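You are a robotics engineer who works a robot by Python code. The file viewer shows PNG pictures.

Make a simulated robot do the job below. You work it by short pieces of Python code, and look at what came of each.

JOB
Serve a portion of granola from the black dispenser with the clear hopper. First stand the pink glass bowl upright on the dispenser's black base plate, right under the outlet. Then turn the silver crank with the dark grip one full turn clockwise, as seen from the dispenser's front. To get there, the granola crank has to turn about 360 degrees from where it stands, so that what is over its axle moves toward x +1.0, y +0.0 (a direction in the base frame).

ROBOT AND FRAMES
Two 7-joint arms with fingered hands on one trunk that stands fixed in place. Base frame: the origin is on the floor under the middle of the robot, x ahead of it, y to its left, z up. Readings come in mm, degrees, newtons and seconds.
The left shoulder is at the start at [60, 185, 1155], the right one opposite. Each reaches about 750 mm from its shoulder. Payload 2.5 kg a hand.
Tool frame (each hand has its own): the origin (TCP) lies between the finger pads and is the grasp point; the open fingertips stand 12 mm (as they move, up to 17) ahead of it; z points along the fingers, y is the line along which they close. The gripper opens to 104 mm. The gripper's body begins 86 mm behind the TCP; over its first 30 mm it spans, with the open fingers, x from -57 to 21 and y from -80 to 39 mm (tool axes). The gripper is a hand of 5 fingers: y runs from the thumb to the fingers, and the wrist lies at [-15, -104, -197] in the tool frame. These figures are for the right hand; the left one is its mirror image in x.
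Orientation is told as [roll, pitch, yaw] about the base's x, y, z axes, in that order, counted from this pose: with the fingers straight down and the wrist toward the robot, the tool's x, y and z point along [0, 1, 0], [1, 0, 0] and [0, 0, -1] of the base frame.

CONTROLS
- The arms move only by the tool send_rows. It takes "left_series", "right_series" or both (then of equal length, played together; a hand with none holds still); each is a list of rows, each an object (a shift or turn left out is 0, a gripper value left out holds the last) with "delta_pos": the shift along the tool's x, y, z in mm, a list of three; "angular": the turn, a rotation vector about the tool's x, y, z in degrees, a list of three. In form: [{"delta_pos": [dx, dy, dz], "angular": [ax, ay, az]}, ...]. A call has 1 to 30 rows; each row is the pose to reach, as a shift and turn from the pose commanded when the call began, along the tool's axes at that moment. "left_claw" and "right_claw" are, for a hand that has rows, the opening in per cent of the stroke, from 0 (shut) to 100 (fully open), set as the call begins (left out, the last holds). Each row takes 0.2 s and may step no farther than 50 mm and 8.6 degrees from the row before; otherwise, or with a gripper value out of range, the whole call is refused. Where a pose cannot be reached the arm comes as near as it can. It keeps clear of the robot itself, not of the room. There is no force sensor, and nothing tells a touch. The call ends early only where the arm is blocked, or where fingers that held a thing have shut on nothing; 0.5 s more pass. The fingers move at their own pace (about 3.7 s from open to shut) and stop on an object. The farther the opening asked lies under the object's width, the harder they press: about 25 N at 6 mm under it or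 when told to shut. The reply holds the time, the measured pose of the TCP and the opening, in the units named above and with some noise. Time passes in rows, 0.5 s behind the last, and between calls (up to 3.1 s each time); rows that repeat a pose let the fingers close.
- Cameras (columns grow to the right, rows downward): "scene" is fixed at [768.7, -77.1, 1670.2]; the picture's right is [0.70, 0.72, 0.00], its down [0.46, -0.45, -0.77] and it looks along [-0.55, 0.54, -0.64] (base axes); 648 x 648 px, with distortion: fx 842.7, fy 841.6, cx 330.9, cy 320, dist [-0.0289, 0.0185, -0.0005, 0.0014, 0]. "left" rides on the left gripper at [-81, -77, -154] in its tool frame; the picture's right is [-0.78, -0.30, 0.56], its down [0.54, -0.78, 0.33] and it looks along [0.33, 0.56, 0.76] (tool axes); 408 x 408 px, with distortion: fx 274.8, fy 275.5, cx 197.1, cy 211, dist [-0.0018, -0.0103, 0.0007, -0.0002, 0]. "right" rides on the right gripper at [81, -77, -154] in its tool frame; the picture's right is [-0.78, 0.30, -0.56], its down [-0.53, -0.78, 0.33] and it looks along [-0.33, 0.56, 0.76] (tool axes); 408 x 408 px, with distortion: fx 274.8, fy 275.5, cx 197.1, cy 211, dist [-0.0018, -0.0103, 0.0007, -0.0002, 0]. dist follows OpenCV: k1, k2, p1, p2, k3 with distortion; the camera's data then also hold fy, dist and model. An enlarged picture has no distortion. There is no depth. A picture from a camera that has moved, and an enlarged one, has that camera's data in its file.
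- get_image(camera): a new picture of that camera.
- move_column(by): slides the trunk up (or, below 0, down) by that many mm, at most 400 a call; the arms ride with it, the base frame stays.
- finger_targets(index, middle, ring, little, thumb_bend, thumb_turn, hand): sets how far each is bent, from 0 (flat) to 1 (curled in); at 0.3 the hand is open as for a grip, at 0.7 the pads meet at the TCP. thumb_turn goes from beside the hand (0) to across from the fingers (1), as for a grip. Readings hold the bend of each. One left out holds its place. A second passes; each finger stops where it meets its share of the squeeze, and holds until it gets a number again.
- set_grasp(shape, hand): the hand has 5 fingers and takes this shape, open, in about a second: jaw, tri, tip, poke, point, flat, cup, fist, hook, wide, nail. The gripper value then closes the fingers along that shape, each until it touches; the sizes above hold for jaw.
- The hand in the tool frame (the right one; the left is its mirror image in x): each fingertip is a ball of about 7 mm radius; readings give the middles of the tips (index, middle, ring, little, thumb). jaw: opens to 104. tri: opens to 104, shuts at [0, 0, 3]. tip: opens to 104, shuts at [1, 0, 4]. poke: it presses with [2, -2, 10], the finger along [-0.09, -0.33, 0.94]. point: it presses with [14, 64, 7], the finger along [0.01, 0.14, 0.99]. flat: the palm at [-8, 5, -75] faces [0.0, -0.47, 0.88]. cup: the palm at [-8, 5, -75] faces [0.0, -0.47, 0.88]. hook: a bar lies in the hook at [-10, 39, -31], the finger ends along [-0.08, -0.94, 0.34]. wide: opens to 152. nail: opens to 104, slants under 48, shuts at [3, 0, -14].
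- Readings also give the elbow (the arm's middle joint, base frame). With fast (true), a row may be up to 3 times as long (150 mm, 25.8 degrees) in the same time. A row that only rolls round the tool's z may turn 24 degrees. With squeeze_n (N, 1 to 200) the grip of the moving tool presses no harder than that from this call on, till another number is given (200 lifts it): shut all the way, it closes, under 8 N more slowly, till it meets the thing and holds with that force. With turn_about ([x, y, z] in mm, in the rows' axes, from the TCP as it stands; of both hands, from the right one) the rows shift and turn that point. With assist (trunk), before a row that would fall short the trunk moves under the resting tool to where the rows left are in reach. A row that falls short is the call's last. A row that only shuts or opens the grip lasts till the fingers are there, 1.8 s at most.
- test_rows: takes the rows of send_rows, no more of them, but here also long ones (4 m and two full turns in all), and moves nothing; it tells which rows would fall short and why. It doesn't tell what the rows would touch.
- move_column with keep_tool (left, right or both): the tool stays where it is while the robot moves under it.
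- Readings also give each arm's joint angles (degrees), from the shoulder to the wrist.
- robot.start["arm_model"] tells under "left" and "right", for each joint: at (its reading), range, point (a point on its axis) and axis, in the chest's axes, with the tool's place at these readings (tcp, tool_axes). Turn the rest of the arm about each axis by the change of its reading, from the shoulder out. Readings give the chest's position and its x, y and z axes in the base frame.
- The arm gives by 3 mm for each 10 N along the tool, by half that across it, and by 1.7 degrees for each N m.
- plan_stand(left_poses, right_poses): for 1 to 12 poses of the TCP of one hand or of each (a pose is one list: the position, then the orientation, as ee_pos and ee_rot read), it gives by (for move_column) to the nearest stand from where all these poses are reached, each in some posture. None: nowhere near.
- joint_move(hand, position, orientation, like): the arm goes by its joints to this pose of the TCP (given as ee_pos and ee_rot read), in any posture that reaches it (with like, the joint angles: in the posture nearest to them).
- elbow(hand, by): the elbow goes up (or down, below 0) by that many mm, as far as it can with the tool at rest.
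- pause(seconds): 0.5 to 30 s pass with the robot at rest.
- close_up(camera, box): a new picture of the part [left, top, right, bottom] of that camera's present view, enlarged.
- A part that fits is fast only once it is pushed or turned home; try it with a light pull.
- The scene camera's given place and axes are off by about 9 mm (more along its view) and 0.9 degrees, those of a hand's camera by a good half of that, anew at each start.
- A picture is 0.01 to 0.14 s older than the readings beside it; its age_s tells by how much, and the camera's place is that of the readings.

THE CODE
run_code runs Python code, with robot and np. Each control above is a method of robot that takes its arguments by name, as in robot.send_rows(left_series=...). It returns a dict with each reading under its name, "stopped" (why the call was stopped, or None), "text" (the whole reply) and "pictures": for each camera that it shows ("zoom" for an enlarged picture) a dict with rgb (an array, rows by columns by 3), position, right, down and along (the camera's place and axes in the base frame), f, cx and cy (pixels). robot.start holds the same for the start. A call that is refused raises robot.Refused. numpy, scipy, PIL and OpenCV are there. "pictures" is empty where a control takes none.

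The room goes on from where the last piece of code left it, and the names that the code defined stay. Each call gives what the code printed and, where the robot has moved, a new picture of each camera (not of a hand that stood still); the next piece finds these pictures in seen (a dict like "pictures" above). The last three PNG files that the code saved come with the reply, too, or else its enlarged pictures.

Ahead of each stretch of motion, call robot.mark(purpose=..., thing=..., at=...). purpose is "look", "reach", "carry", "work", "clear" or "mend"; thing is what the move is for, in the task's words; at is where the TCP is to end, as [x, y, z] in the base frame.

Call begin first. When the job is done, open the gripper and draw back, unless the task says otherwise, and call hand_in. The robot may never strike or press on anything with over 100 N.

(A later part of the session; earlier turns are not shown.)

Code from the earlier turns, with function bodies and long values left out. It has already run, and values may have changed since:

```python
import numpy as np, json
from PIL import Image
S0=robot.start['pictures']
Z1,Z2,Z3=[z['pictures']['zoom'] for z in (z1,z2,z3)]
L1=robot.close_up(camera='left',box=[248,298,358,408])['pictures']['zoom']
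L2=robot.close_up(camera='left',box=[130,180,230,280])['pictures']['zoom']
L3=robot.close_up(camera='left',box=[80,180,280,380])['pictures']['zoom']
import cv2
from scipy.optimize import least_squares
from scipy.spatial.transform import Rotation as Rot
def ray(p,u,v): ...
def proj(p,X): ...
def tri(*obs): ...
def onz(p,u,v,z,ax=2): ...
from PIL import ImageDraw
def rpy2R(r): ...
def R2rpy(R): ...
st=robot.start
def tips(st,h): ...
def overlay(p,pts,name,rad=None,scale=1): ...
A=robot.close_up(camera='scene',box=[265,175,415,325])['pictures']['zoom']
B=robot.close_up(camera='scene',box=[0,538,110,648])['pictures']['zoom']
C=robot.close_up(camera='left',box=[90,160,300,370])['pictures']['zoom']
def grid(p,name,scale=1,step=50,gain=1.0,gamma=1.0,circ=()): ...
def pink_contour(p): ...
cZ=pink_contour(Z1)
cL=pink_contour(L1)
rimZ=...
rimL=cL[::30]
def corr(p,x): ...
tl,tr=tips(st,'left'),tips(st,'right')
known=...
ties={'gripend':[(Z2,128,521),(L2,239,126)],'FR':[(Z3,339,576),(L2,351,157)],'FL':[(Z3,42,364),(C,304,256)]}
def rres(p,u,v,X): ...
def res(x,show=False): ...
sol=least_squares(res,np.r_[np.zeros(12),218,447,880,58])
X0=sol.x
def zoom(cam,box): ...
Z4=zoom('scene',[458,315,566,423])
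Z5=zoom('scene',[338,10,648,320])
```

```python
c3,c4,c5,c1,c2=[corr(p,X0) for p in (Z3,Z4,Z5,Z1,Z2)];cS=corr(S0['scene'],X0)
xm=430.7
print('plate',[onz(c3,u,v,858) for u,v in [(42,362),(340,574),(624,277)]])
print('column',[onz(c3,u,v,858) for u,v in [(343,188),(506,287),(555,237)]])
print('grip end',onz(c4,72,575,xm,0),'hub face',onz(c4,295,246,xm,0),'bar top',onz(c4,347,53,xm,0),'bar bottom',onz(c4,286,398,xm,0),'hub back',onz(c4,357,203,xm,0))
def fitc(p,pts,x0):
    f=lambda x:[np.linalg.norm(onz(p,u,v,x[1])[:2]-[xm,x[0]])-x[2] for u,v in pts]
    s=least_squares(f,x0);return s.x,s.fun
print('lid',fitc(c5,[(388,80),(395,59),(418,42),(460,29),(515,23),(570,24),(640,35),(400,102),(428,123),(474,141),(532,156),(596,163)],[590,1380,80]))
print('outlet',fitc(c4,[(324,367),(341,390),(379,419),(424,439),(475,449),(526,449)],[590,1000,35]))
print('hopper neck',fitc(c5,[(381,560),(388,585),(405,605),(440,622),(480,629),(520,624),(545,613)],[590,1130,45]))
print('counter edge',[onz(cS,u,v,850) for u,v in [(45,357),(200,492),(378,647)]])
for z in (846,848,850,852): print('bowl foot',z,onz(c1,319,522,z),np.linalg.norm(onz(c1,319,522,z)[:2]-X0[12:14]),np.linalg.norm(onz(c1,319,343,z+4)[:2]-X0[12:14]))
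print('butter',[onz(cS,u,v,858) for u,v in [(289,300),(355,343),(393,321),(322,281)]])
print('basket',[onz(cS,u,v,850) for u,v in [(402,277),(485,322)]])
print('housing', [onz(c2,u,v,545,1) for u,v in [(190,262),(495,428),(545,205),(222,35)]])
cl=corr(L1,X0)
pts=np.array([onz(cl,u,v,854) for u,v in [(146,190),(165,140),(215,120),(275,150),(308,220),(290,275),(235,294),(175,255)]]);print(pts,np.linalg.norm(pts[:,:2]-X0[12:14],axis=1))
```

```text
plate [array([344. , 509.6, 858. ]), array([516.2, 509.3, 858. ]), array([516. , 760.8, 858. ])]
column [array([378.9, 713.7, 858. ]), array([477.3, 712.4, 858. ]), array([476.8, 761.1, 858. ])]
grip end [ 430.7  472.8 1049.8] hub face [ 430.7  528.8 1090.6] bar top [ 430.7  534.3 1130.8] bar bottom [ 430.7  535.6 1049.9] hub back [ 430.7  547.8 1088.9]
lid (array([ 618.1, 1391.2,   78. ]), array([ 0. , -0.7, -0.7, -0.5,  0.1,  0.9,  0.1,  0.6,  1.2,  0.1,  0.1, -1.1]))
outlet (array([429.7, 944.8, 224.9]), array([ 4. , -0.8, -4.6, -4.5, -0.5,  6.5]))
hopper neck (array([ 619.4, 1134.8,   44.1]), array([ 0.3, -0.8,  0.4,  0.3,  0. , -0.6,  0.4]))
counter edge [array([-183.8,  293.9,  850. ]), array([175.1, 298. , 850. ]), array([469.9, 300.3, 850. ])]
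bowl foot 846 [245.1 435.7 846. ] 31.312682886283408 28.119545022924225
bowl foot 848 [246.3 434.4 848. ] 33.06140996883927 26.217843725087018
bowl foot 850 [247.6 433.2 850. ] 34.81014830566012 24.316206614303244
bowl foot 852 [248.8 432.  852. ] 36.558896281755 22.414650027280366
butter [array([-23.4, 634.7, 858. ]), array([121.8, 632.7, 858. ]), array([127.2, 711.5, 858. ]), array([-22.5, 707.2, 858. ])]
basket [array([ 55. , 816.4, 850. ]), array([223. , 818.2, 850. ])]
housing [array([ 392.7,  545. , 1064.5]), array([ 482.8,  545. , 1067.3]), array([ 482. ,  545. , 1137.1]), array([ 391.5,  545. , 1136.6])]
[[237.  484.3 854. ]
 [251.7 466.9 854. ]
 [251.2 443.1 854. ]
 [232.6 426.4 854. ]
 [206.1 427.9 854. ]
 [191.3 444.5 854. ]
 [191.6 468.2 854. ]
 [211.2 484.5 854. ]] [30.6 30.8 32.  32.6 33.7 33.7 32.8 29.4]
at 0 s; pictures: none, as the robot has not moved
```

```python
op=[(324,367),(341,390),(379,419),(424,439),(475,449),(526,449)]
for y in (590,600,610,618.5,630):
    s=least_squares(lambda x:[np.linalg.norm(onz(c4,u,v,x[0])[:2]-[xm,y])-x[1] for u,v in op],[1010,30]);print(y,s.x,s.fun)
AM=st['arm_model']['left']
def fk(q,s=None):
    s=s or cur
    R=np.eye(3);t=np.zeros(3);P=[]
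    for i in range(7):
        p=np.array(AM['point'][i]);a=np.array(AM['axis'][i]);P.append(R@p+t)
        Ri=Rot.from_rotvec(a/np.linalg.norm(a)*np.radians(q[i]-AM['at'][i])).as_matrix()
        t=R@(p-Ri@p)+t;R=R@Ri
    Cx=np.array(s['chest axes']).T;c=np.array(s['chest position'])
    return Cx@(R@AM['tcp']+t)+c,Cx@R@np.array(AM['tool_axes']).T,np.array(P)@Cx.T+c
cur=st
print(fk(AM['at']))
lo,hi=np.array(AM['range']).T
def ik(p,R,q0,w=0.02,dz=0):
    def f(q):
        a,b,_=fk(q);return np.r_[a+[0,0,dz]-p,Rot.from_matrix(b@R.T).as_rotvec(degrees=True)*4,(q-q0)*w]
    s=least_squares(f,np.clip(q0,lo+.1,hi-.1),bounds=(lo,hi));return s.x,np.linalg.norm(s.fun[:6])
def Rside(az,tilt,roll=0):
    a,t=np.radians([az,tilt]);z=np.array([np.cos(a)*np.cos(t),np.sin(a)*np.cos(t),-np.sin(t)]);y=np.array([-np.sin(a),np.cos(a),0])
    return np.stack([np.cross(y,z),y,z],1)@Rot.from_euler('z',roll,degrees=True).as_matrix()
q0=np.array(AM['at'])
for az in (-20,0,20,40):
  for tilt in (35,50):
    q=q0;Ra=rpy2R(st['left_ee_rot']);Rb=Rside(az,tilt);rv=Rot.from_matrix(Ra.T@Rb).as_rotvec()
    for s_ in np.linspace(0,1,8)[1:]:
        q,e=ik(np.array(st['left_ee_pos'])*(1-s_)+s_*np.array([222.5,457.4,895]),Ra@Rot.from_rotvec(rv*s_).as_matrix(),q)
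    q2,e2=ik(np.array([431,618,905]),Rb,q)
    print(az,tilt,q,round(e,1),fk(q)[2][3],'|',q2,round(e2,1),fk(q2)[2][3],fk(q2)[2][5])
```

```text
590 [1023.    22.5] [-1.  -1.7 -1.9 -0.7  1.2  4.1]
600 [1020.5   28.3] [-0.1 -0.  -0.2 -0.1 -0.1  0.4]
610 [1022.1   38.6] [-0.5  0.5  1.1  0.9 -0.2 -1.8]
618.5 [1025.4   49.8] [-1.1  0.6  1.7  1.6 -0.1 -2.7]
630 [1031.5   67. ] [-1.7  0.6  2.2  2.1  0.1 -3.3]
(array([ 283.5,  403. , 1190.3]), array([[ 0.,  1.,  0.],
       [ 1., -0.,  0.],
       [ 0.,  0., -1.]]), array([[  60.9,  123.5, 1155.8],
       [  60.9,  183.7, 1155.9],
       [  40.7,  261.6, 1164.6],
       [   6.5,  445.1, 1200.4],
       [  60.8,  449.3, 1264.4],
       [ 178.8,  417.9, 1387.5],
       [ 211.9,  417.9, 1343.5]]))
-20 35 [  86.3  147.  -131.4  123.2   94.4   11.2   41.4] 0.1 [-157.7  343.3 1156.7] | [  79.7   93.4 -117.7   68.6   63.6    9.9  106.2] 0.1 [  61.   454.2 1146.4] [ 235.3  577.8 1005.8]
-20 50 [  85.1  147.  -122.1  131.4   15.2  -17.9  117.8] 0.0 [-156.4  345.  1163.6] | [  92.6   94.3 -117.5   72.1   79.8  -14.9   75.4] 0.1 [  58.7  454.2 1146.5] [ 265.3  567.  1046.5]
0 35 [  90.7  147.  -139.   136.6  -32.8  -38.4  172. ] 2.7 [-158.1  341.8 1138. ] | [ 108.    96.5 -138.6   85.1    1.5  -28.1  172. ] 0.0 [  49.1  453.4 1136.2] [ 260.8  513.4 1005.8]
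0 50 [  93.2  146.  -128.8  142.2    1.4  -48.7  137.5] 0.0 [-153.2  347.5 1131.3] | [ 100.2   93.2 -123.2   83.8   34.8  -37.1  132.5] 0.0 [  64.4  454.2 1145.3] [ 292.8  513.4 1046.5]
20 35 [  99.1  138.1 -147.   144.   -23.4  -72.3  172. ] 8.3 [-127.6  372.2 1108.7] | [ -1.   84.2 -25.1  89.7  10.8 -57.5 172. ] 0.3 [  78.4  451.4 1119.9] [ 307.2  461.5 1005.9]
20 50 [ 119.4  147.  -141.7  144.    -2.8  -80.7  135.3] 13.0 [-122.8  341.1 1034.4] | [ 109.8   83.5 -136.1   85.    34.8  -58.4  154.6] 0.0 [ 107.3  450.4 1157.2] [ 336.8  472.5 1046.5]
40 35 [ 124.6  147.  -147.   144.   -12.2  -91.3  153.7] 39.0 [-111.1  339.9 1016.9] | [ 34.4  72.8 -51.4  82.8  13.4 -81.6 172. ] 0.1 [ 124.8  436.9 1084.8] [ 368.   428.6 1005.9]
40 50 [ 118.   118.3 -147.   144.    12.7 -110.3  172. ] 8.9 [ -35.9  426.5 1085.3] | [ 101.4   70.6 -131.1   76.    46.6  -73.5  167.6] 0.0 [ 165.4  433.3 1163.5] [ 392.3  449.  1046.4]
at 0 s; pictures: none, as the robot has not moved
```

```python
bc=X0[12:14]
for z in range(906,842,-4):
    d=np.array([np.linalg.norm(onz(c1,u,v,z)[:2]-bc) for u,v in cZ[::3]]);L=cZ[::3,0]<316
    print(z,round(d[L].min(),1),round(d[~L].min(),1))
def follow(poses,q):
    out=[]
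    for p,R in poses:
        q,e=ik(p,R,q);out.append((q,e))
    return out
def seg(pa,Ra,pb,Rb,n=6):
    rv=Rot.from_matrix(Ra.T@Rb).as_rotvec()
    return [(np.array(pa)*(1-s)+np.array(pb)*s,Ra@Rot.from_rotvec(rv*s).as_matrix()) for s in np.linspace(0,1,n+1)[1:]]
p0=np.array(st['left_ee_pos']);Ra=rpy2R(st['left_ee_rot'])
def rows_from(poses,p,R):
    return [{'delta_pos':(R.T@(a-p)).round(2).tolist(),'angular':Rot.from_matrix(R.T@b).as_rotvec(degrees=True).round(3).tolist()} for a,b in poses]
for yaw in (-30,-15,0,15):
    Rg=rpy2R([0,-22,yaw]);u=np.array([np.cos(np.radians(yaw)),np.sin(np.radians(yaw)),0])
    pg=np.r_[bc,890]-54*u;pp=np.array([431-54,600,902]);Rp=rpy2R([0,-22,0]);Rc=rpy2R([90,0,0])
    P=seg(p0,Ra,pg,Rg)+seg(pg,Rg,pp,Rp)+seg(pp,Rp,[431,440,1050],Rc)+[(np.array([431-41*np.sin(a),497,1090-41*np.cos(a)]),Rc) for a in np.radians([0,90,180,270,360])]
    o=follow(P,q0);print(yaw)
    for i in (5,11,17,19,20,21): print('   ',o[i][0],round(o[i][1],1),fk(o[i][0])[2][3])
    print(robot.test_rows(left_series=rows_from(P,p0,Ra))['text'])
```

```text
906 57.6 57.5
902 57.0 56.8
898 56.2 56.0
894 55.4 55.2
890 54.5 54.4
886 53.7 53.6
882 52.9 52.8
878 52.0 51.8
874 50.0 49.8
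870 47.1 47.0
866 44.3 44.2
862 41.5 41.4
858 38.7 38.8
854 36.1 36.2
850 33.5 33.8
846 31.1 31.5
-30
    [ 121.7  140.9 -109.5   83.6  124.8  -83.4  -87.2] 0.0 [-103.7  368.5 1046.3]
    [ 145.5  112.  -139.8   63.1  122.4  -45.4  -63.1] 0.0 [  23.   438.8 1073.7]
    [ 116.9   60.1 -145.1  122.7    6.1 -107.4   35.1] 0.0 [ 197.2  412.  1206.5]
    [ 127.9   88.1 -141.3  130.1   -6.9  -95.2   11.1] 0.0 [  87.5  453.1 1156.7]
    [ 130.3   78.8 -136.5  121.9    3.1  -92.8    9.6] 0.0 [ 120.7  445.8 1187.5]
    [ 118.9   68.  -136.5  110.6    3.6  -90.6   21.7] 0.0 [ 167.4  428.9 1198.1]
every row is in reach
left fingertips at the last pose, as now bent (base frame): [[487.0, 499.0, 1043.0], [488.0, 500.0, 1060.0], [489.0, 496.0, 1077.0], [486.0, 477.0, 1092.0], [370.0, 498.0, 1049.0]]
-15
    [  99.9  147.  -113.9   99.2  141.8  -55.5  -89.5] 0.0 [-150.9  346.1 1110.6]
    [ 116.6  102.7 -133.3   63.1  154.5  -36.6  -78.1] 0.0 [  26.7  450.2 1123.3]
    [ 107.    65.2 -132.1  122.7    0.3 -107.8   27.5] 0.0 [ 185.8  422.6 1180.1]
    [ 116.    88.4 -129.2  130.1   -7.1  -95.1   10.6] 0.0 [  87.   453.1 1154.5]
    [ 119.8   80.4 -124.7  121.9    1.7  -93.     6.9] 0.0 [ 119.7  447.1 1176.4]
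    [ 111.    70.5 -126.2  110.6    1.   -90.7   17.7] 0.0 [ 163.3  432.8 1182.4]
every row is in reach
left fingertips at the last pose, as now bent (base frame): [[487.0, 499.0, 1043.0], [488.0, 500.0, 1060.0], [489.0, 496.0, 1077.0], [486.0, 477.0, 1092.0], [370.0, 498.0, 1049.0]]
0
    [  82.1  147.  -118.6  112.2  164.   -30.3  -99.7] 12.0 [-155.2  345.5 1176.2]
    [ 104.7  100.7 -127.    63.1  164.   -35.4  -83.3] 0.0 [  30.8  451.9 1135.5]
    [  58.1   70.2  -75.8  122.7  164.   105.3 -172. ] 2.6 [ 156.8  431.  1102. ]
    [  -2.9   84.7  -11.6  129.9  164.    94.  -172. ] 14.1 [  79.1  452.1 1126. ]
    [  59.6   82.5  -69.8  122.   164.    91.8 -172. ] 35.1 [ 110.7  448.9 1134.7]
    [  60.3   73.   -71.6  110.3  164.    89.3 -172. ] 20.8 [ 148.2  436.4 1113.4]
left hand would fall short: row 4, 5, 6, 7, 8, 9 (row 4: joint 2 at its end (1 is at the shoulder); short by 22.0 mm and 2.0 degrees; another posture of the arm reaches the last pose; with assist the robot looks for a place from which the rows are in reach)
left fingertips at the last pose, as now bent (base frame): [[487.0, 499.0, 1043.0], [488.0, 500.0, 1060.0], [489.0, 496.0, 1077.0], [486.0, 477.0, 1092.0], [370.0, 498.0, 1049.0]]
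15
    [  56.7  141.6 -125.2  127.8   76.6   28.8   -0.7] 0.0 [-113.6  364.3 1256.8]
    [ 21.9  98.6 -66.8  63.2  24.4  36.4  73.5] 0.0 [  59.9  453.3 1179.6]
    [  47.5   68.6  -62.7  122.7  -18.3 -104.     3.1] 0.0 [ 152.   428.6 1085. ]
    [ 47.7  88.6 -60.  130.1  -8.  -94.9   8.8] 0.0 [  85.3  453.1 1147.2]
    [ 56.   80.4 -55.4 121.9  -4.2 -92.7  -3.7] 0.0 [ 118.1  447.1 1131.1]
    [ 54.4  71.4 -58.9 110.6 -11.  -89.1  -0.9] 0.0 [ 150.   434.2 1104.8]
left hand would fall short: row 4, 5, 6, 7, 8, 9 (row 4: joint 2 at its end (1 is at the shoulder); short by 31.0 mm and 2.0 degrees; another posture of the arm reaches the last pose; with assist the robot looks for a place from which the rows are in reach)
left fingertips at the last pose, as now bent (base frame): [[487.0, 499.0, 1043.0], [488.0, 500.0, 1060.0], [489.0, 496.0, 1077.0], [486.0, 477.0, 1092.0], [370.0, 498.0, 1049.0]]
at 0 s; pictures: scene
```

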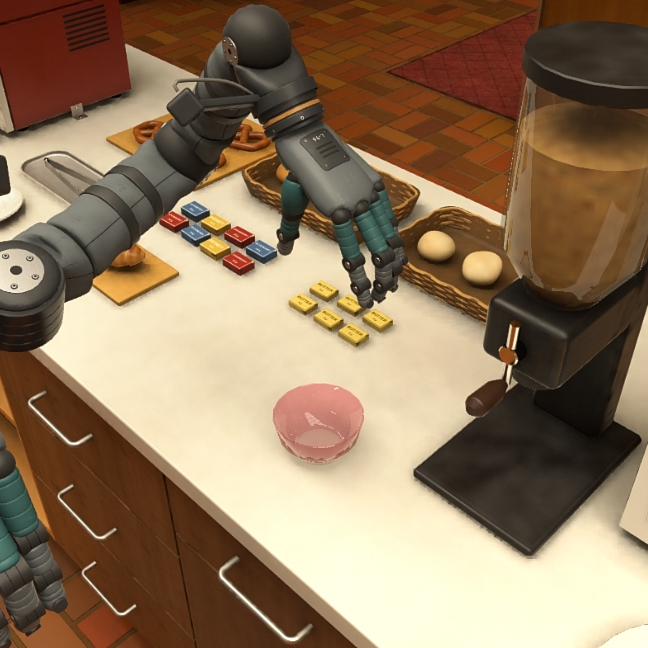

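```python
Z6=zoom('scene',[495,345,565,415])
a=Z6['rgb'].astype(float)
grid(Z6,'a.png',2,gamma=.7,gain=2.2)
P=np.array([onz(c4,u,v,1020) for u,v in op]);print(P);d=np.diff(P,axis=0);print(np.linalg.norm(d,axis=1),np.degrees(np.arctan2(d[:,1],d[:,0])))
L4=zoom('left',[60,230,200,370]);grid(L4,'b.png',2,gamma=.7)
L5=zoom('left',[105,180,175,250]);grid(L5,'c.png',2,gamma=.7)
print(proj(corr(L4,X0),[[431,600,1020],[431,618,1020]]))
```

```text
[[ 414.9  576.9 1020. ]
 [ 420.9  573.9 1020. ]
 [ 430.5  572.4 1020. ]
 [ 439.6  573.8 1020. ]
 [ 447.9  578.3 1020. ]
 [ 454.6  585.1 1020. ]]
[6.7 9.8 9.2 9.4 9.5] [-26.6  -9.    9.   28.5  45.1]
[[234.7  79.5]
 [212.9  94.3]]
at 0 s; pictures: a.png, b.png, c.png
```

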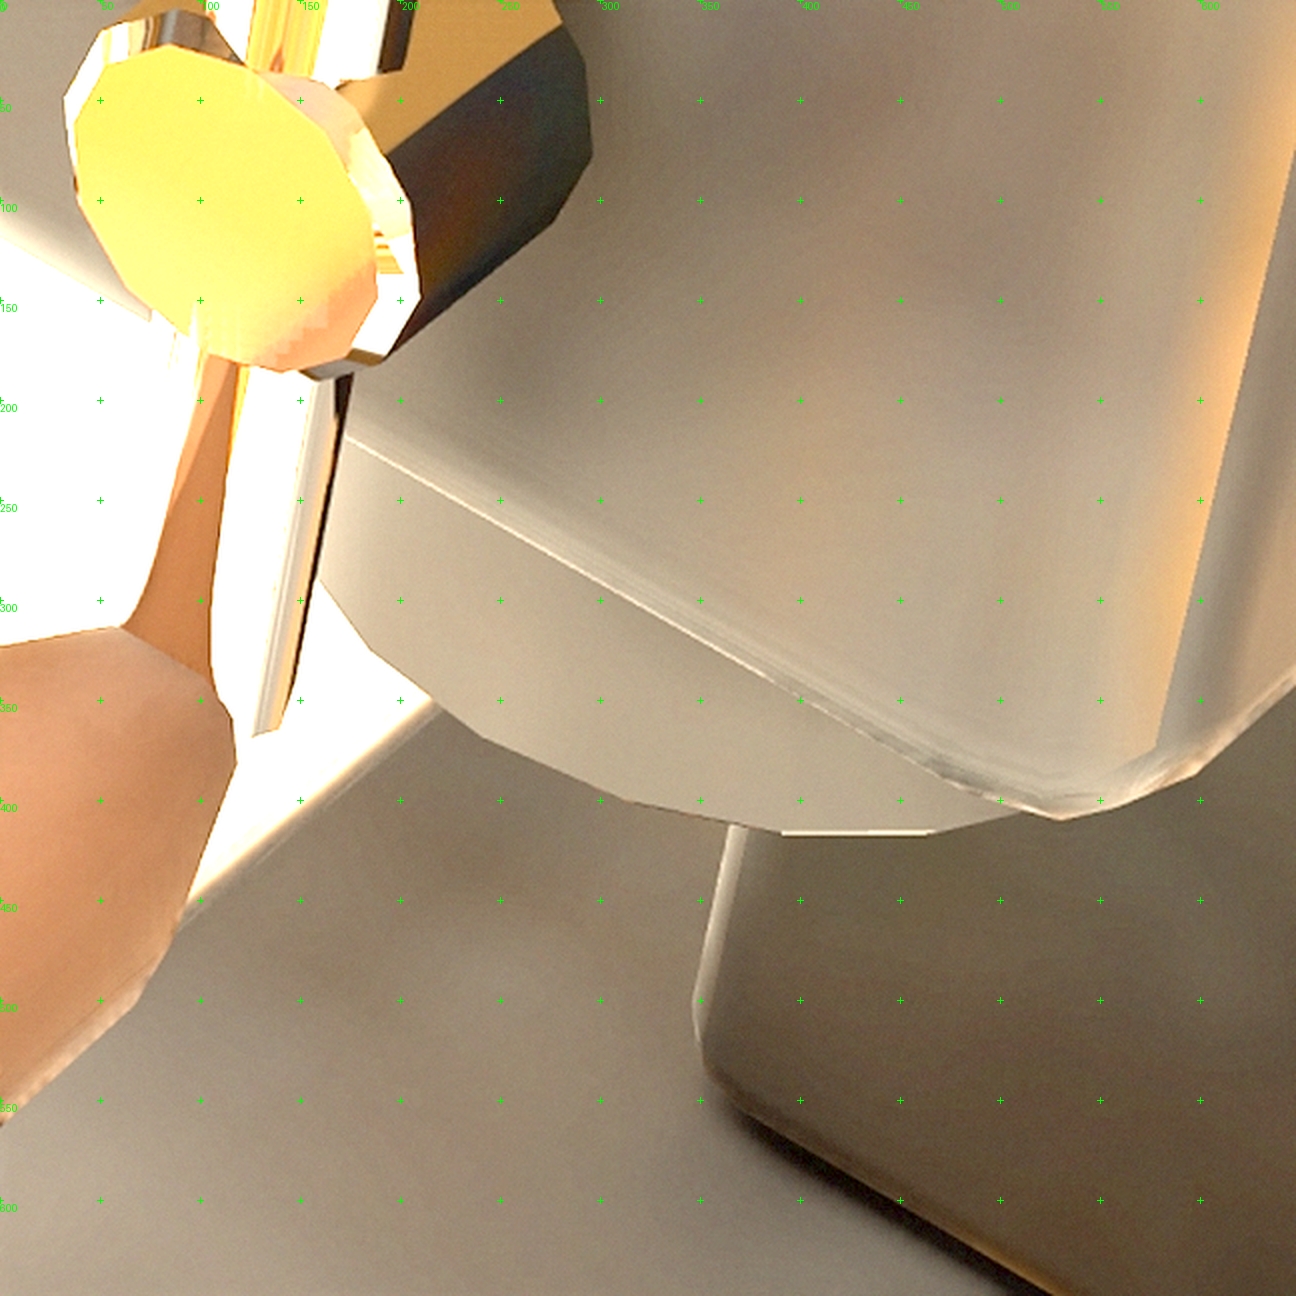

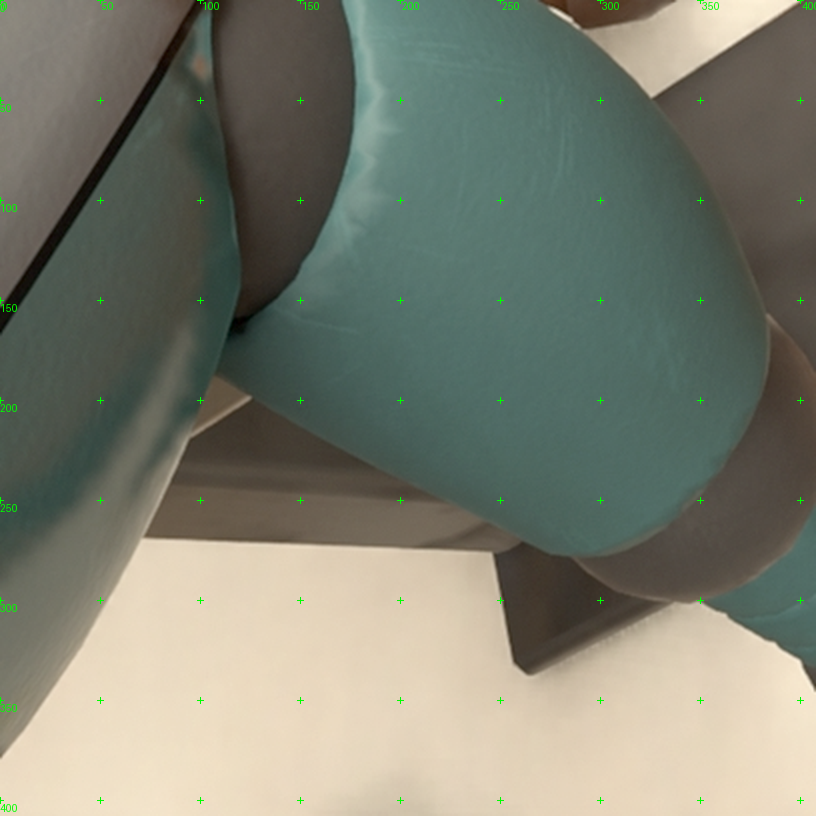

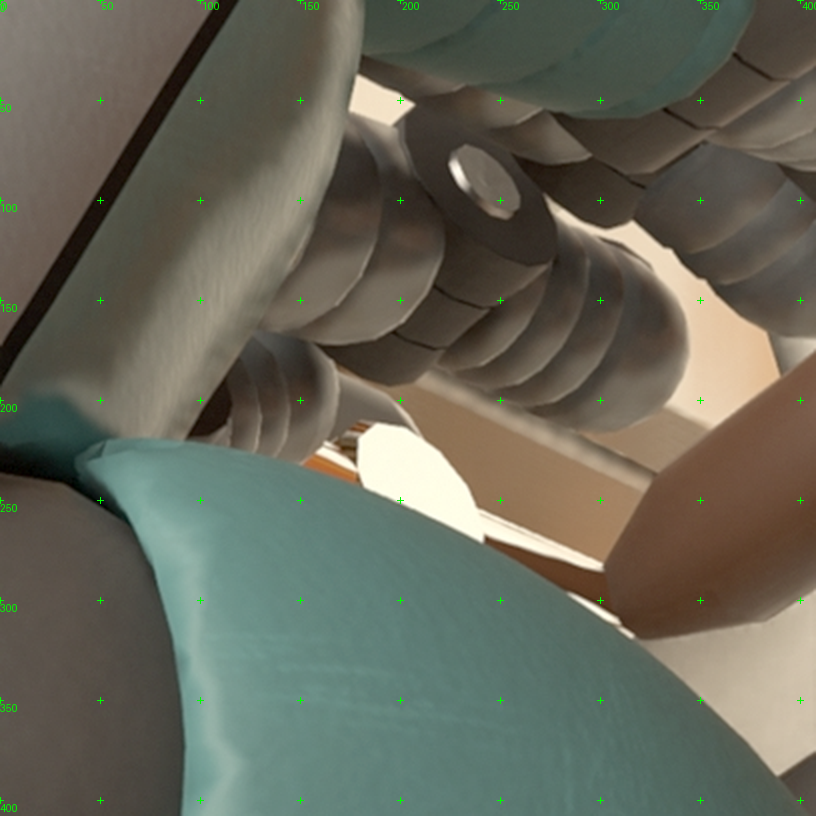

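```python
from scipy.spatial.transform import Slerp
from math import comb
cmd=[p0.copy(),Ra.copy()]
def bez(P,s):
    n=len(P)-1;return sum(comb(n,i)*(1-s)**(n-i)*s**i*np.array(P[i],float) for i in range(n+1))
def ease(n,a=.25):
    t=(np.arange(n)+.5)/n;v=np.minimum(1,np.minimum(t,1-t)/a+.08);s=np.cumsum(v);return s/s[-1]
def slerp(Ra,Rb,s): return Ra@Rot.from_rotvec(Rot.from_matrix(Ra.T@Rb).as_rotvec()*s).as_matrix()
def sm(s,a,b):
    t=np.clip((s-a)/(b-a),0,1);return t*t*(3-2*t)
def curve(P,Ra,Rb,n,r0=0,r1=1):
    ss=np.linspace(0,1,400);pts=np.array([bez(P,s) for s in ss]);L=np.r_[0,np.cumsum(np.linalg.norm(np.diff(pts,axis=0),axis=1))];L/=L[-1]
    return [(bez(P,np.interp(s,L,ss)),slerp(Ra,Rb,.5*sm(s,r0,r1)+.5*np.clip((s-r0)/(r1-r0),0,1))) for s in ease(n)]
def steps(poses):
    Q=[tuple(cmd)]+list(poses)
    return max(np.linalg.norm(a[0]-b[0]) for a,b in zip(Q,Q[1:])),max(np.degrees(Rot.from_matrix(a[1].T@b[1]).magnitude()) for a,b in zip(Q,Q[1:]))
def test(poses):
    t=robot.test_rows(left_series=rows_from(poses,*cmd))['text'];print(steps(poses),t);return t.startswith('every row')
def go(poses,**k):
    global cur
    r=robot.send_rows(left_series=rows_from(poses,*cmd),**k);cur=r
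    cmd[0],cmd[1]=np.array(poses[-1][0],float),poses[-1][1].copy()
    print('stopped',r['stopped']);print('aim',cmd[0],R2rpy(cmd[1]))
    print('\n'.join(l for l in r['text'].split('\n') if not l.startswith('right')));return r
yaw=-25;Rg=rpy2R([0,-22,yaw]);u=np.array([np.cos(np.radians(yaw)),np.sin(np.radians(yaw)),0])
pg=np.r_[bc,888.5]-52.3*u-3*Rg[:,2]-1.5*Rg[:,0]
path=curve([p0,p0+[-40,30,-80],pg+[0,0,130]-25*u,pg],Ra,Rg,15,0,.8)
print(pg)
if test(path):
    robot.mark(purpose='reach',thing='pink glass bowl',at=pg.tolist())
    r=robot.set_grasp(shape='tri',hand='left');print(r['left_fingertips'],r['left_bend'],r['left_ee_pos'])
    r=go(path,left_claw=42)
```

```text
[173.4 478.6 891.3]
(np.float64(28.432006230684326), np.float64(4.377107728759273)) every row is in reach
left fingertips at the last pose, as now bent (base frame): [[219.0, 450.0, 910.0], [227.0, 465.0, 909.0], [234.0, 480.0, 913.0], [231.0, 498.0, 930.0], [123.0, 502.0, 867.0]]
[[-8.4, 58.7, 3.5], [9.0, 59.6, 3.8], [25.1, -8.1, -49.6], [36.4, -9.2, -54.8], [0.1, -59.4, 2.3]] [0.31, 0.3, 0.92, 0.92, 0.3, 0.97] [286.3, 406.0, 1189.3]
stopped None
aim [173.4 478.6 891.3] [ -0. -22. -25.]
time: 4.9
left_ee_pos: [170.9, 481.2, 889.0]
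left_ee_rot: [0.2, -22.0, -25.1]
left_opening: 43.0
left_shape: tri
left_bend: [0.54, 0.53, 0.95, 0.96, 0.54, 1.0]
left_fingertips: [[-7.9, 28.1, 4.3], [8.4, 28.8, 4.0], [24.9, -7.7, -55.8], [35.1, -8.2, -61.9], [0.0, -29.7, 3.2]]
left_joint angles: [123.4, 147.0, -106.7, 90.0, 120.6, -81.5, -81.9]
left_elbow: [-117.0, 347.7, 1029.4]
left joints allow a turn about the tool's z of: [120.0, -40.0]
trunk travel left (down, up): [-710.0, 140.0]
chest position: [0.1, 2.8, 1155.2]
chest axes: [[1.0, 0.0, -0.0013], [0.0, 1.0, -0.002], [0.0013, 0.002, 1.0]]
at 5 s; pictures: scene, left
```

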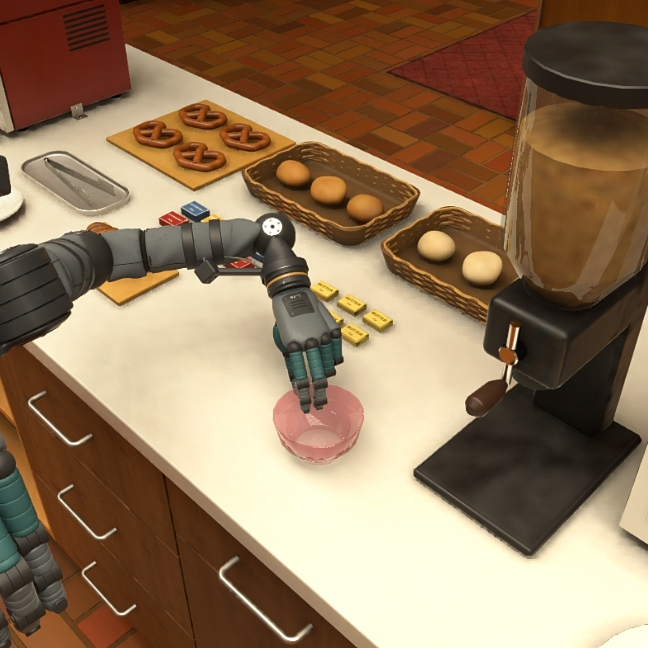

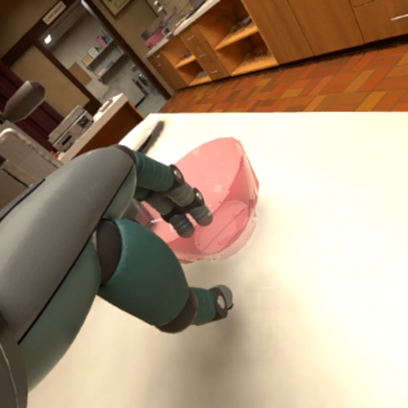

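```python
s1=cur
D1=zoom('scene',[255,360,385,490]);D2=zoom('left',[130,125,290,285]);D3=zoom('left',[0,65,68,133])
def circles(p,pts,rad):
    q=corr(p,X0);return [(u,v,rad*q['f']/((X-q['position'])@q['along'])) for X,(u,v) in zip(np.atleast_2d(pts),proj(q,pts))]
def ring(c,r,n=40,ax=2):
    a=np.linspace(0,2*np.pi,n,endpoint=False);o=np.zeros((n,3));i,j=[k for k in range(3) if k!=ax];o[:,i]=r*np.cos(a);o[:,j]=r*np.sin(a);return o+c
rim=ring(X0[12:15],X0[15])
grid(D1,'a.png',2,circ=circles(D1,tips(s1,'left')[[0,1,4]],7)+circles(D1,rim,.4))
grid(D2,'b.png',3,circ=circles(D2,tips(s1,'left')[[0,1,4]],7)+circles(D2,rim,.4))
grid(D3,'c.png',2,gamma=.6,circ=circles(D3,ring([430.5,472.8,1049.7],6,10,1),.3))
print(D2['position'],seen['left']['position'],np.array(s1['left_ee_pos'])+rpy2R(s1['left_ee_rot'])@[-81,-77,-154],D2['age_s'])
print(S0['left']['position'],p0+Ra@[-81,-77,-154])
```

```text
[  20.3  459.2 1002. ] [  20.3  459.2 1002. ] [  19.5  462.1 1002.7] 0.122
[ 210.1  324.2 1340.4] [ 210.1  325.2 1343.2]
at 5 s; pictures: a.png, b.png, c.png
```

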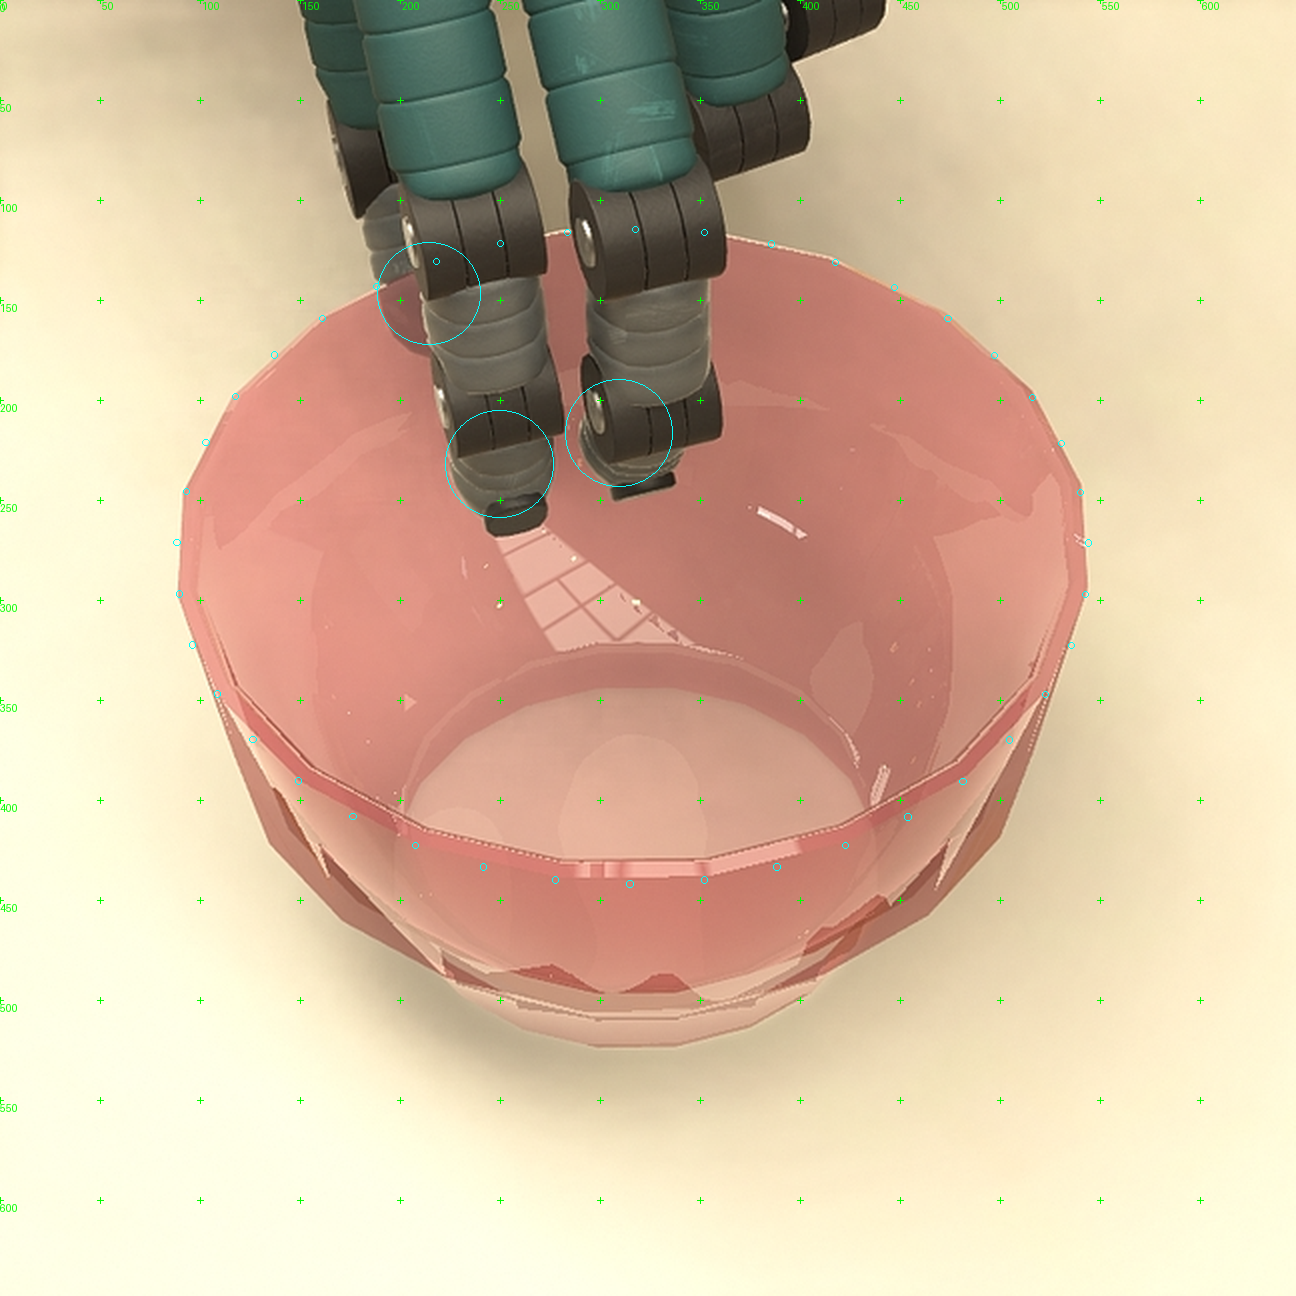

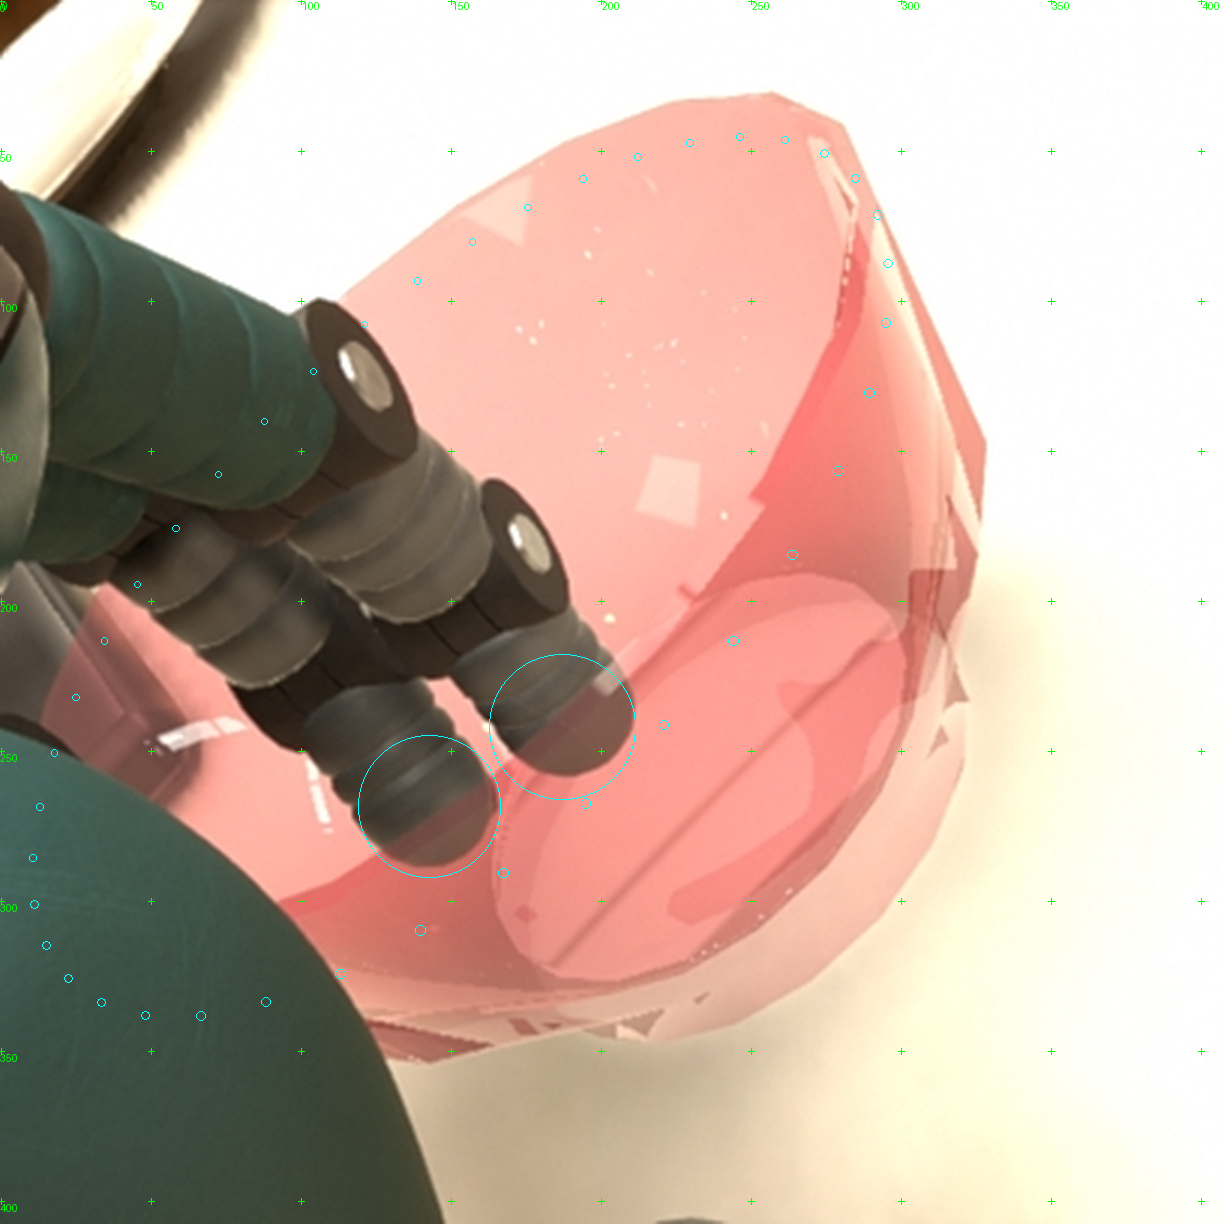

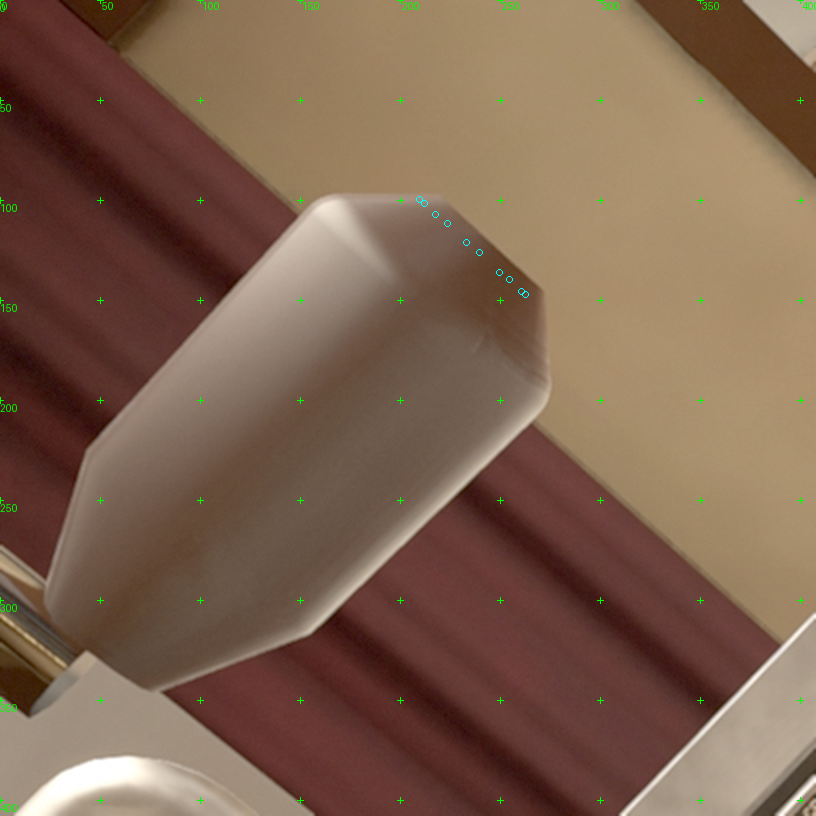

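```python
def tool_from_cam(p):
    M=np.stack([p['right'],p['down'],p['along']],1);R=M@Mc.T;return p['position']-R@np.array([-81,-77,-154.]),R
def ortho(M): U,_,V=np.linalg.svd(M);return U@V
Ms=[rpy2R(s['left_ee_rot']).T@np.stack([p['right'],p['down'],p['along']],1) for s,p in ((st,L1),(s1,D2))]
print(np.round(Ms[0],4).tolist(),np.round(Ms[1],4).tolist());Mc=ortho(sum(Ms))
for p in (L1,L2,L3,C,L4,L5): p['k']=0
for p in (D2,D3): p['k']=1
states=[st,s1];hp=[L1,D2]
rimD=[(113,100),(150,70),(187,48),(225,33),(257,30),(280,41),(284,68),(277,111),(250,165),(208,222),(160,259),(115,290),(92,300)]
def build(mode):
    def T(k): return tool_from_cam(hp[k]) if mode=='cam' else (np.array(states[k]['left_ee_pos']),rpy2R(states[k]['left_ee_rot']))
    def Tx(k,x):
        p,R=T(k);e=x[16+6*k:22+6*k];return p+e[:3],Rot.from_rotvec(e[3:],degrees=True).as_matrix()@R
    def cor(p,x):
        if p['cam']=='scene': return corr(p,x)
        t,R=Tx(p['k'],x);q=dict(p);q['position']=t+R@[-81,-77,-154];q['right'],q['down'],q['along']=(R@Mc).T;return corr(q,x)
    def tip(k,i,x):
        t,R=Tx(k,x);return t+R@states[k]['left_fingertips'][i]
    def res(x,show=False):
        r=[*(x[:2]/5),x[2]/9,*(x[3:6]/.6),*(x[6:9]/3.5),*(x[9:12]/.35)]
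        for k in range(len(states)): r+=[*(x[16+6*k:19+6*k]/1.),*(x[19+6*k:22+6*k]/.12)]
        for p,u,v,k,i in kn: r+=list(np.array(rres(cor(p,x),u,v,tip(k,i,x)))/0.7)
        for p,u,v,X in known[4:6]: r+=list(np.array(rres(cor(p,x),u,v,X))/2.5)
        P={}
        for k,obs in ties.items():
            ob=[(cor(p,x),u,v) for p,u,v in obs];X,e=tri(*ob);P[k]=X
            if show: print(k,X,np.array(e))
            for o in ob: r+=list(np.array(rres(*o,X))/(0.8 if k in('FR','FL') else .4))
        r.append((P['FR'][2]-P['FL'][2])/1.5)
        for p,pts in ((Z1,rimZ),(L1,rimL),(D2,rimD)):
            q=cor(p,x);r+=[(np.linalg.norm(onz(q,u,v,x[14])[:2]-x[12:14])-x[15])/1.0 for u,v in pts]
        return np.array(r)
    s=least_squares(res,np.r_[X0,np.zeros(6*len(states))]);print(mode,round(s.cost,1),np.round(s.x,2).tolist());res(s.x,True)
    print('tool',Tx(len(states)-1,s.x)[0]);return s.x,cor,Tx
kn=[(A,432,544,0,0),(A,491,516,0,1),(A,544,473,0,2),(A,86,318,0,4),(C,192,54.5,0,0),(C,162,78,0,1),(C,127,95,0,2),(C,289,364,0,4),
    (D1,251,232,1,0),(D1,316,216,1,1),(D1,215,151,1,4),(D2,187,234,1,0),(D2,141,264,1,1)]
ties['gripend']=[(Z4,72,575),(L2,239,126),(D3,246,121)]
Xe,core,Txe=build('ee');Xc,corc,Txc=build('cam')
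```

```text
[[-0.7748, 0.5382, 0.3317], [-0.2978, -0.7736, 0.5593], [0.5577, 0.3345, 0.7597]] [[-0.7766, 0.5346, 0.3331], [-0.2956, -0.7764, 0.5567], [0.5563, 0.3339, 0.7609]]
ee 23.6 [0.5, -6.54, 10.1, 1.03, 0.85, 0.27, -3.35, 7.83, 0.44, 0.57, -0.22, -0.05, 224.48, 454.71, 909.95, 57.54, -0.08, -0.34, -0.11, -0.01, -0.04, -0.01, -0.01, -0.09, 0.14, -0.06, -0.1, -0.01]
gripend [ 430.9  471.2 1051.5] [0.  0.1 0.1]
FR [516.8 505.1 863.3] [0.2 0.2]
FL [347.  505.  864.3] [0.5 0.5]
tool [170.9 481.1 889.1]
cam 23.8 [0.52, -5.18, 13.04, 0.97, 0.8, 0.39, -3.76, 7.97, 0.67, 0.61, -0.11, -0.14, 225.02, 452.34, 908.95, 57.31, -0.28, -0.5, 0.18, -0.05, -0.05, 0.02, 0.07, 0.15, 0.01, -0.03, -0.1, -0.03]
gripend [ 430.8  469.1 1049.6] [0.  0.1 0.1]
FR [516.4 502.1 862.4] [0.2 0.2]
FL [347.2 502.2 863.3] [0.5 0.5]
tool [171.6 478.6 888.1]
at 5 s; pictures: none, as the robot has not moved
```

```python
pg2=cmd[0]+6.5*u-1.0*Rg[:,0]+[0,0,4]
robot.mark(purpose='reach',thing='pink glass bowl',at=pg2.tolist())
r=go(seg(cmd[0],Rg,pg2,Rg,6),left_claw=0,squeeze_n=22)
```

```text
stopped None
aim [178.9 474.9 895.3] [  0. -22. -25.]
time: 6.6
left_ee_pos: [176.0, 474.7, 895.3]
left_ee_rot: [0.2, -22.0, -25.1]
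left_opening: 0.8
left_shape: tri
left_bend: [0.68, 0.69, 0.95, 0.96, 0.69, 1.0]
left_fingertips: [[-9.3, 10.8, 4.4], [8.6, 7.1, 5.7], [24.9, -7.7, -55.8], [35.1, -8.2, -61.9], [-0.4, -11.1, 4.4]]
left_joint angles: [119.4, 146.1, -107.6, 92.5, 123.9, -77.6, -81.7]
left_elbow: [-122.9, 353.1, 1043.8]
left joints allow a turn about the tool's z of: [120.0, -40.0]
trunk travel left (down, up): [-710.0, 140.0]
chest position: [0.0, 2.7, 1155.0]
chest axes: [[1.0, 0.0, -0.0012], [0.0, 1.0, -0.002], [0.0012, 0.002, 1.0]]
at 7 s; pictures: scene, left
```

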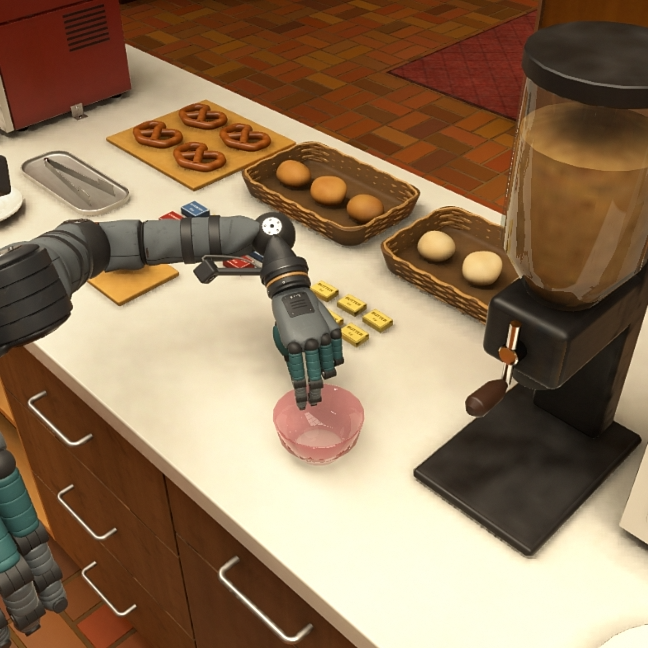

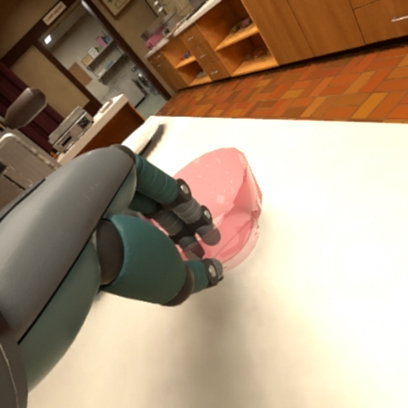

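```python
s2=cur;X0[:]=Xe[:16]
E1=zoom('scene',[240,300,410,470]);E2=zoom('left',[130,135,290,295]);E2['k']=2
rim=ring(X0[12:15],X0[15])
grid(E1,'a.png',2,gamma=.8,circ=circles(E1,tips(s2,'left')[[0,1,4]],7)+circles(E1,rim,.4))
grid(E2,'b.png',2)
print(tool_from_cam(E2)[0])
```

```text
[177.1 474.9 894.3]
at 7 s; pictures: a.png, b.png
```

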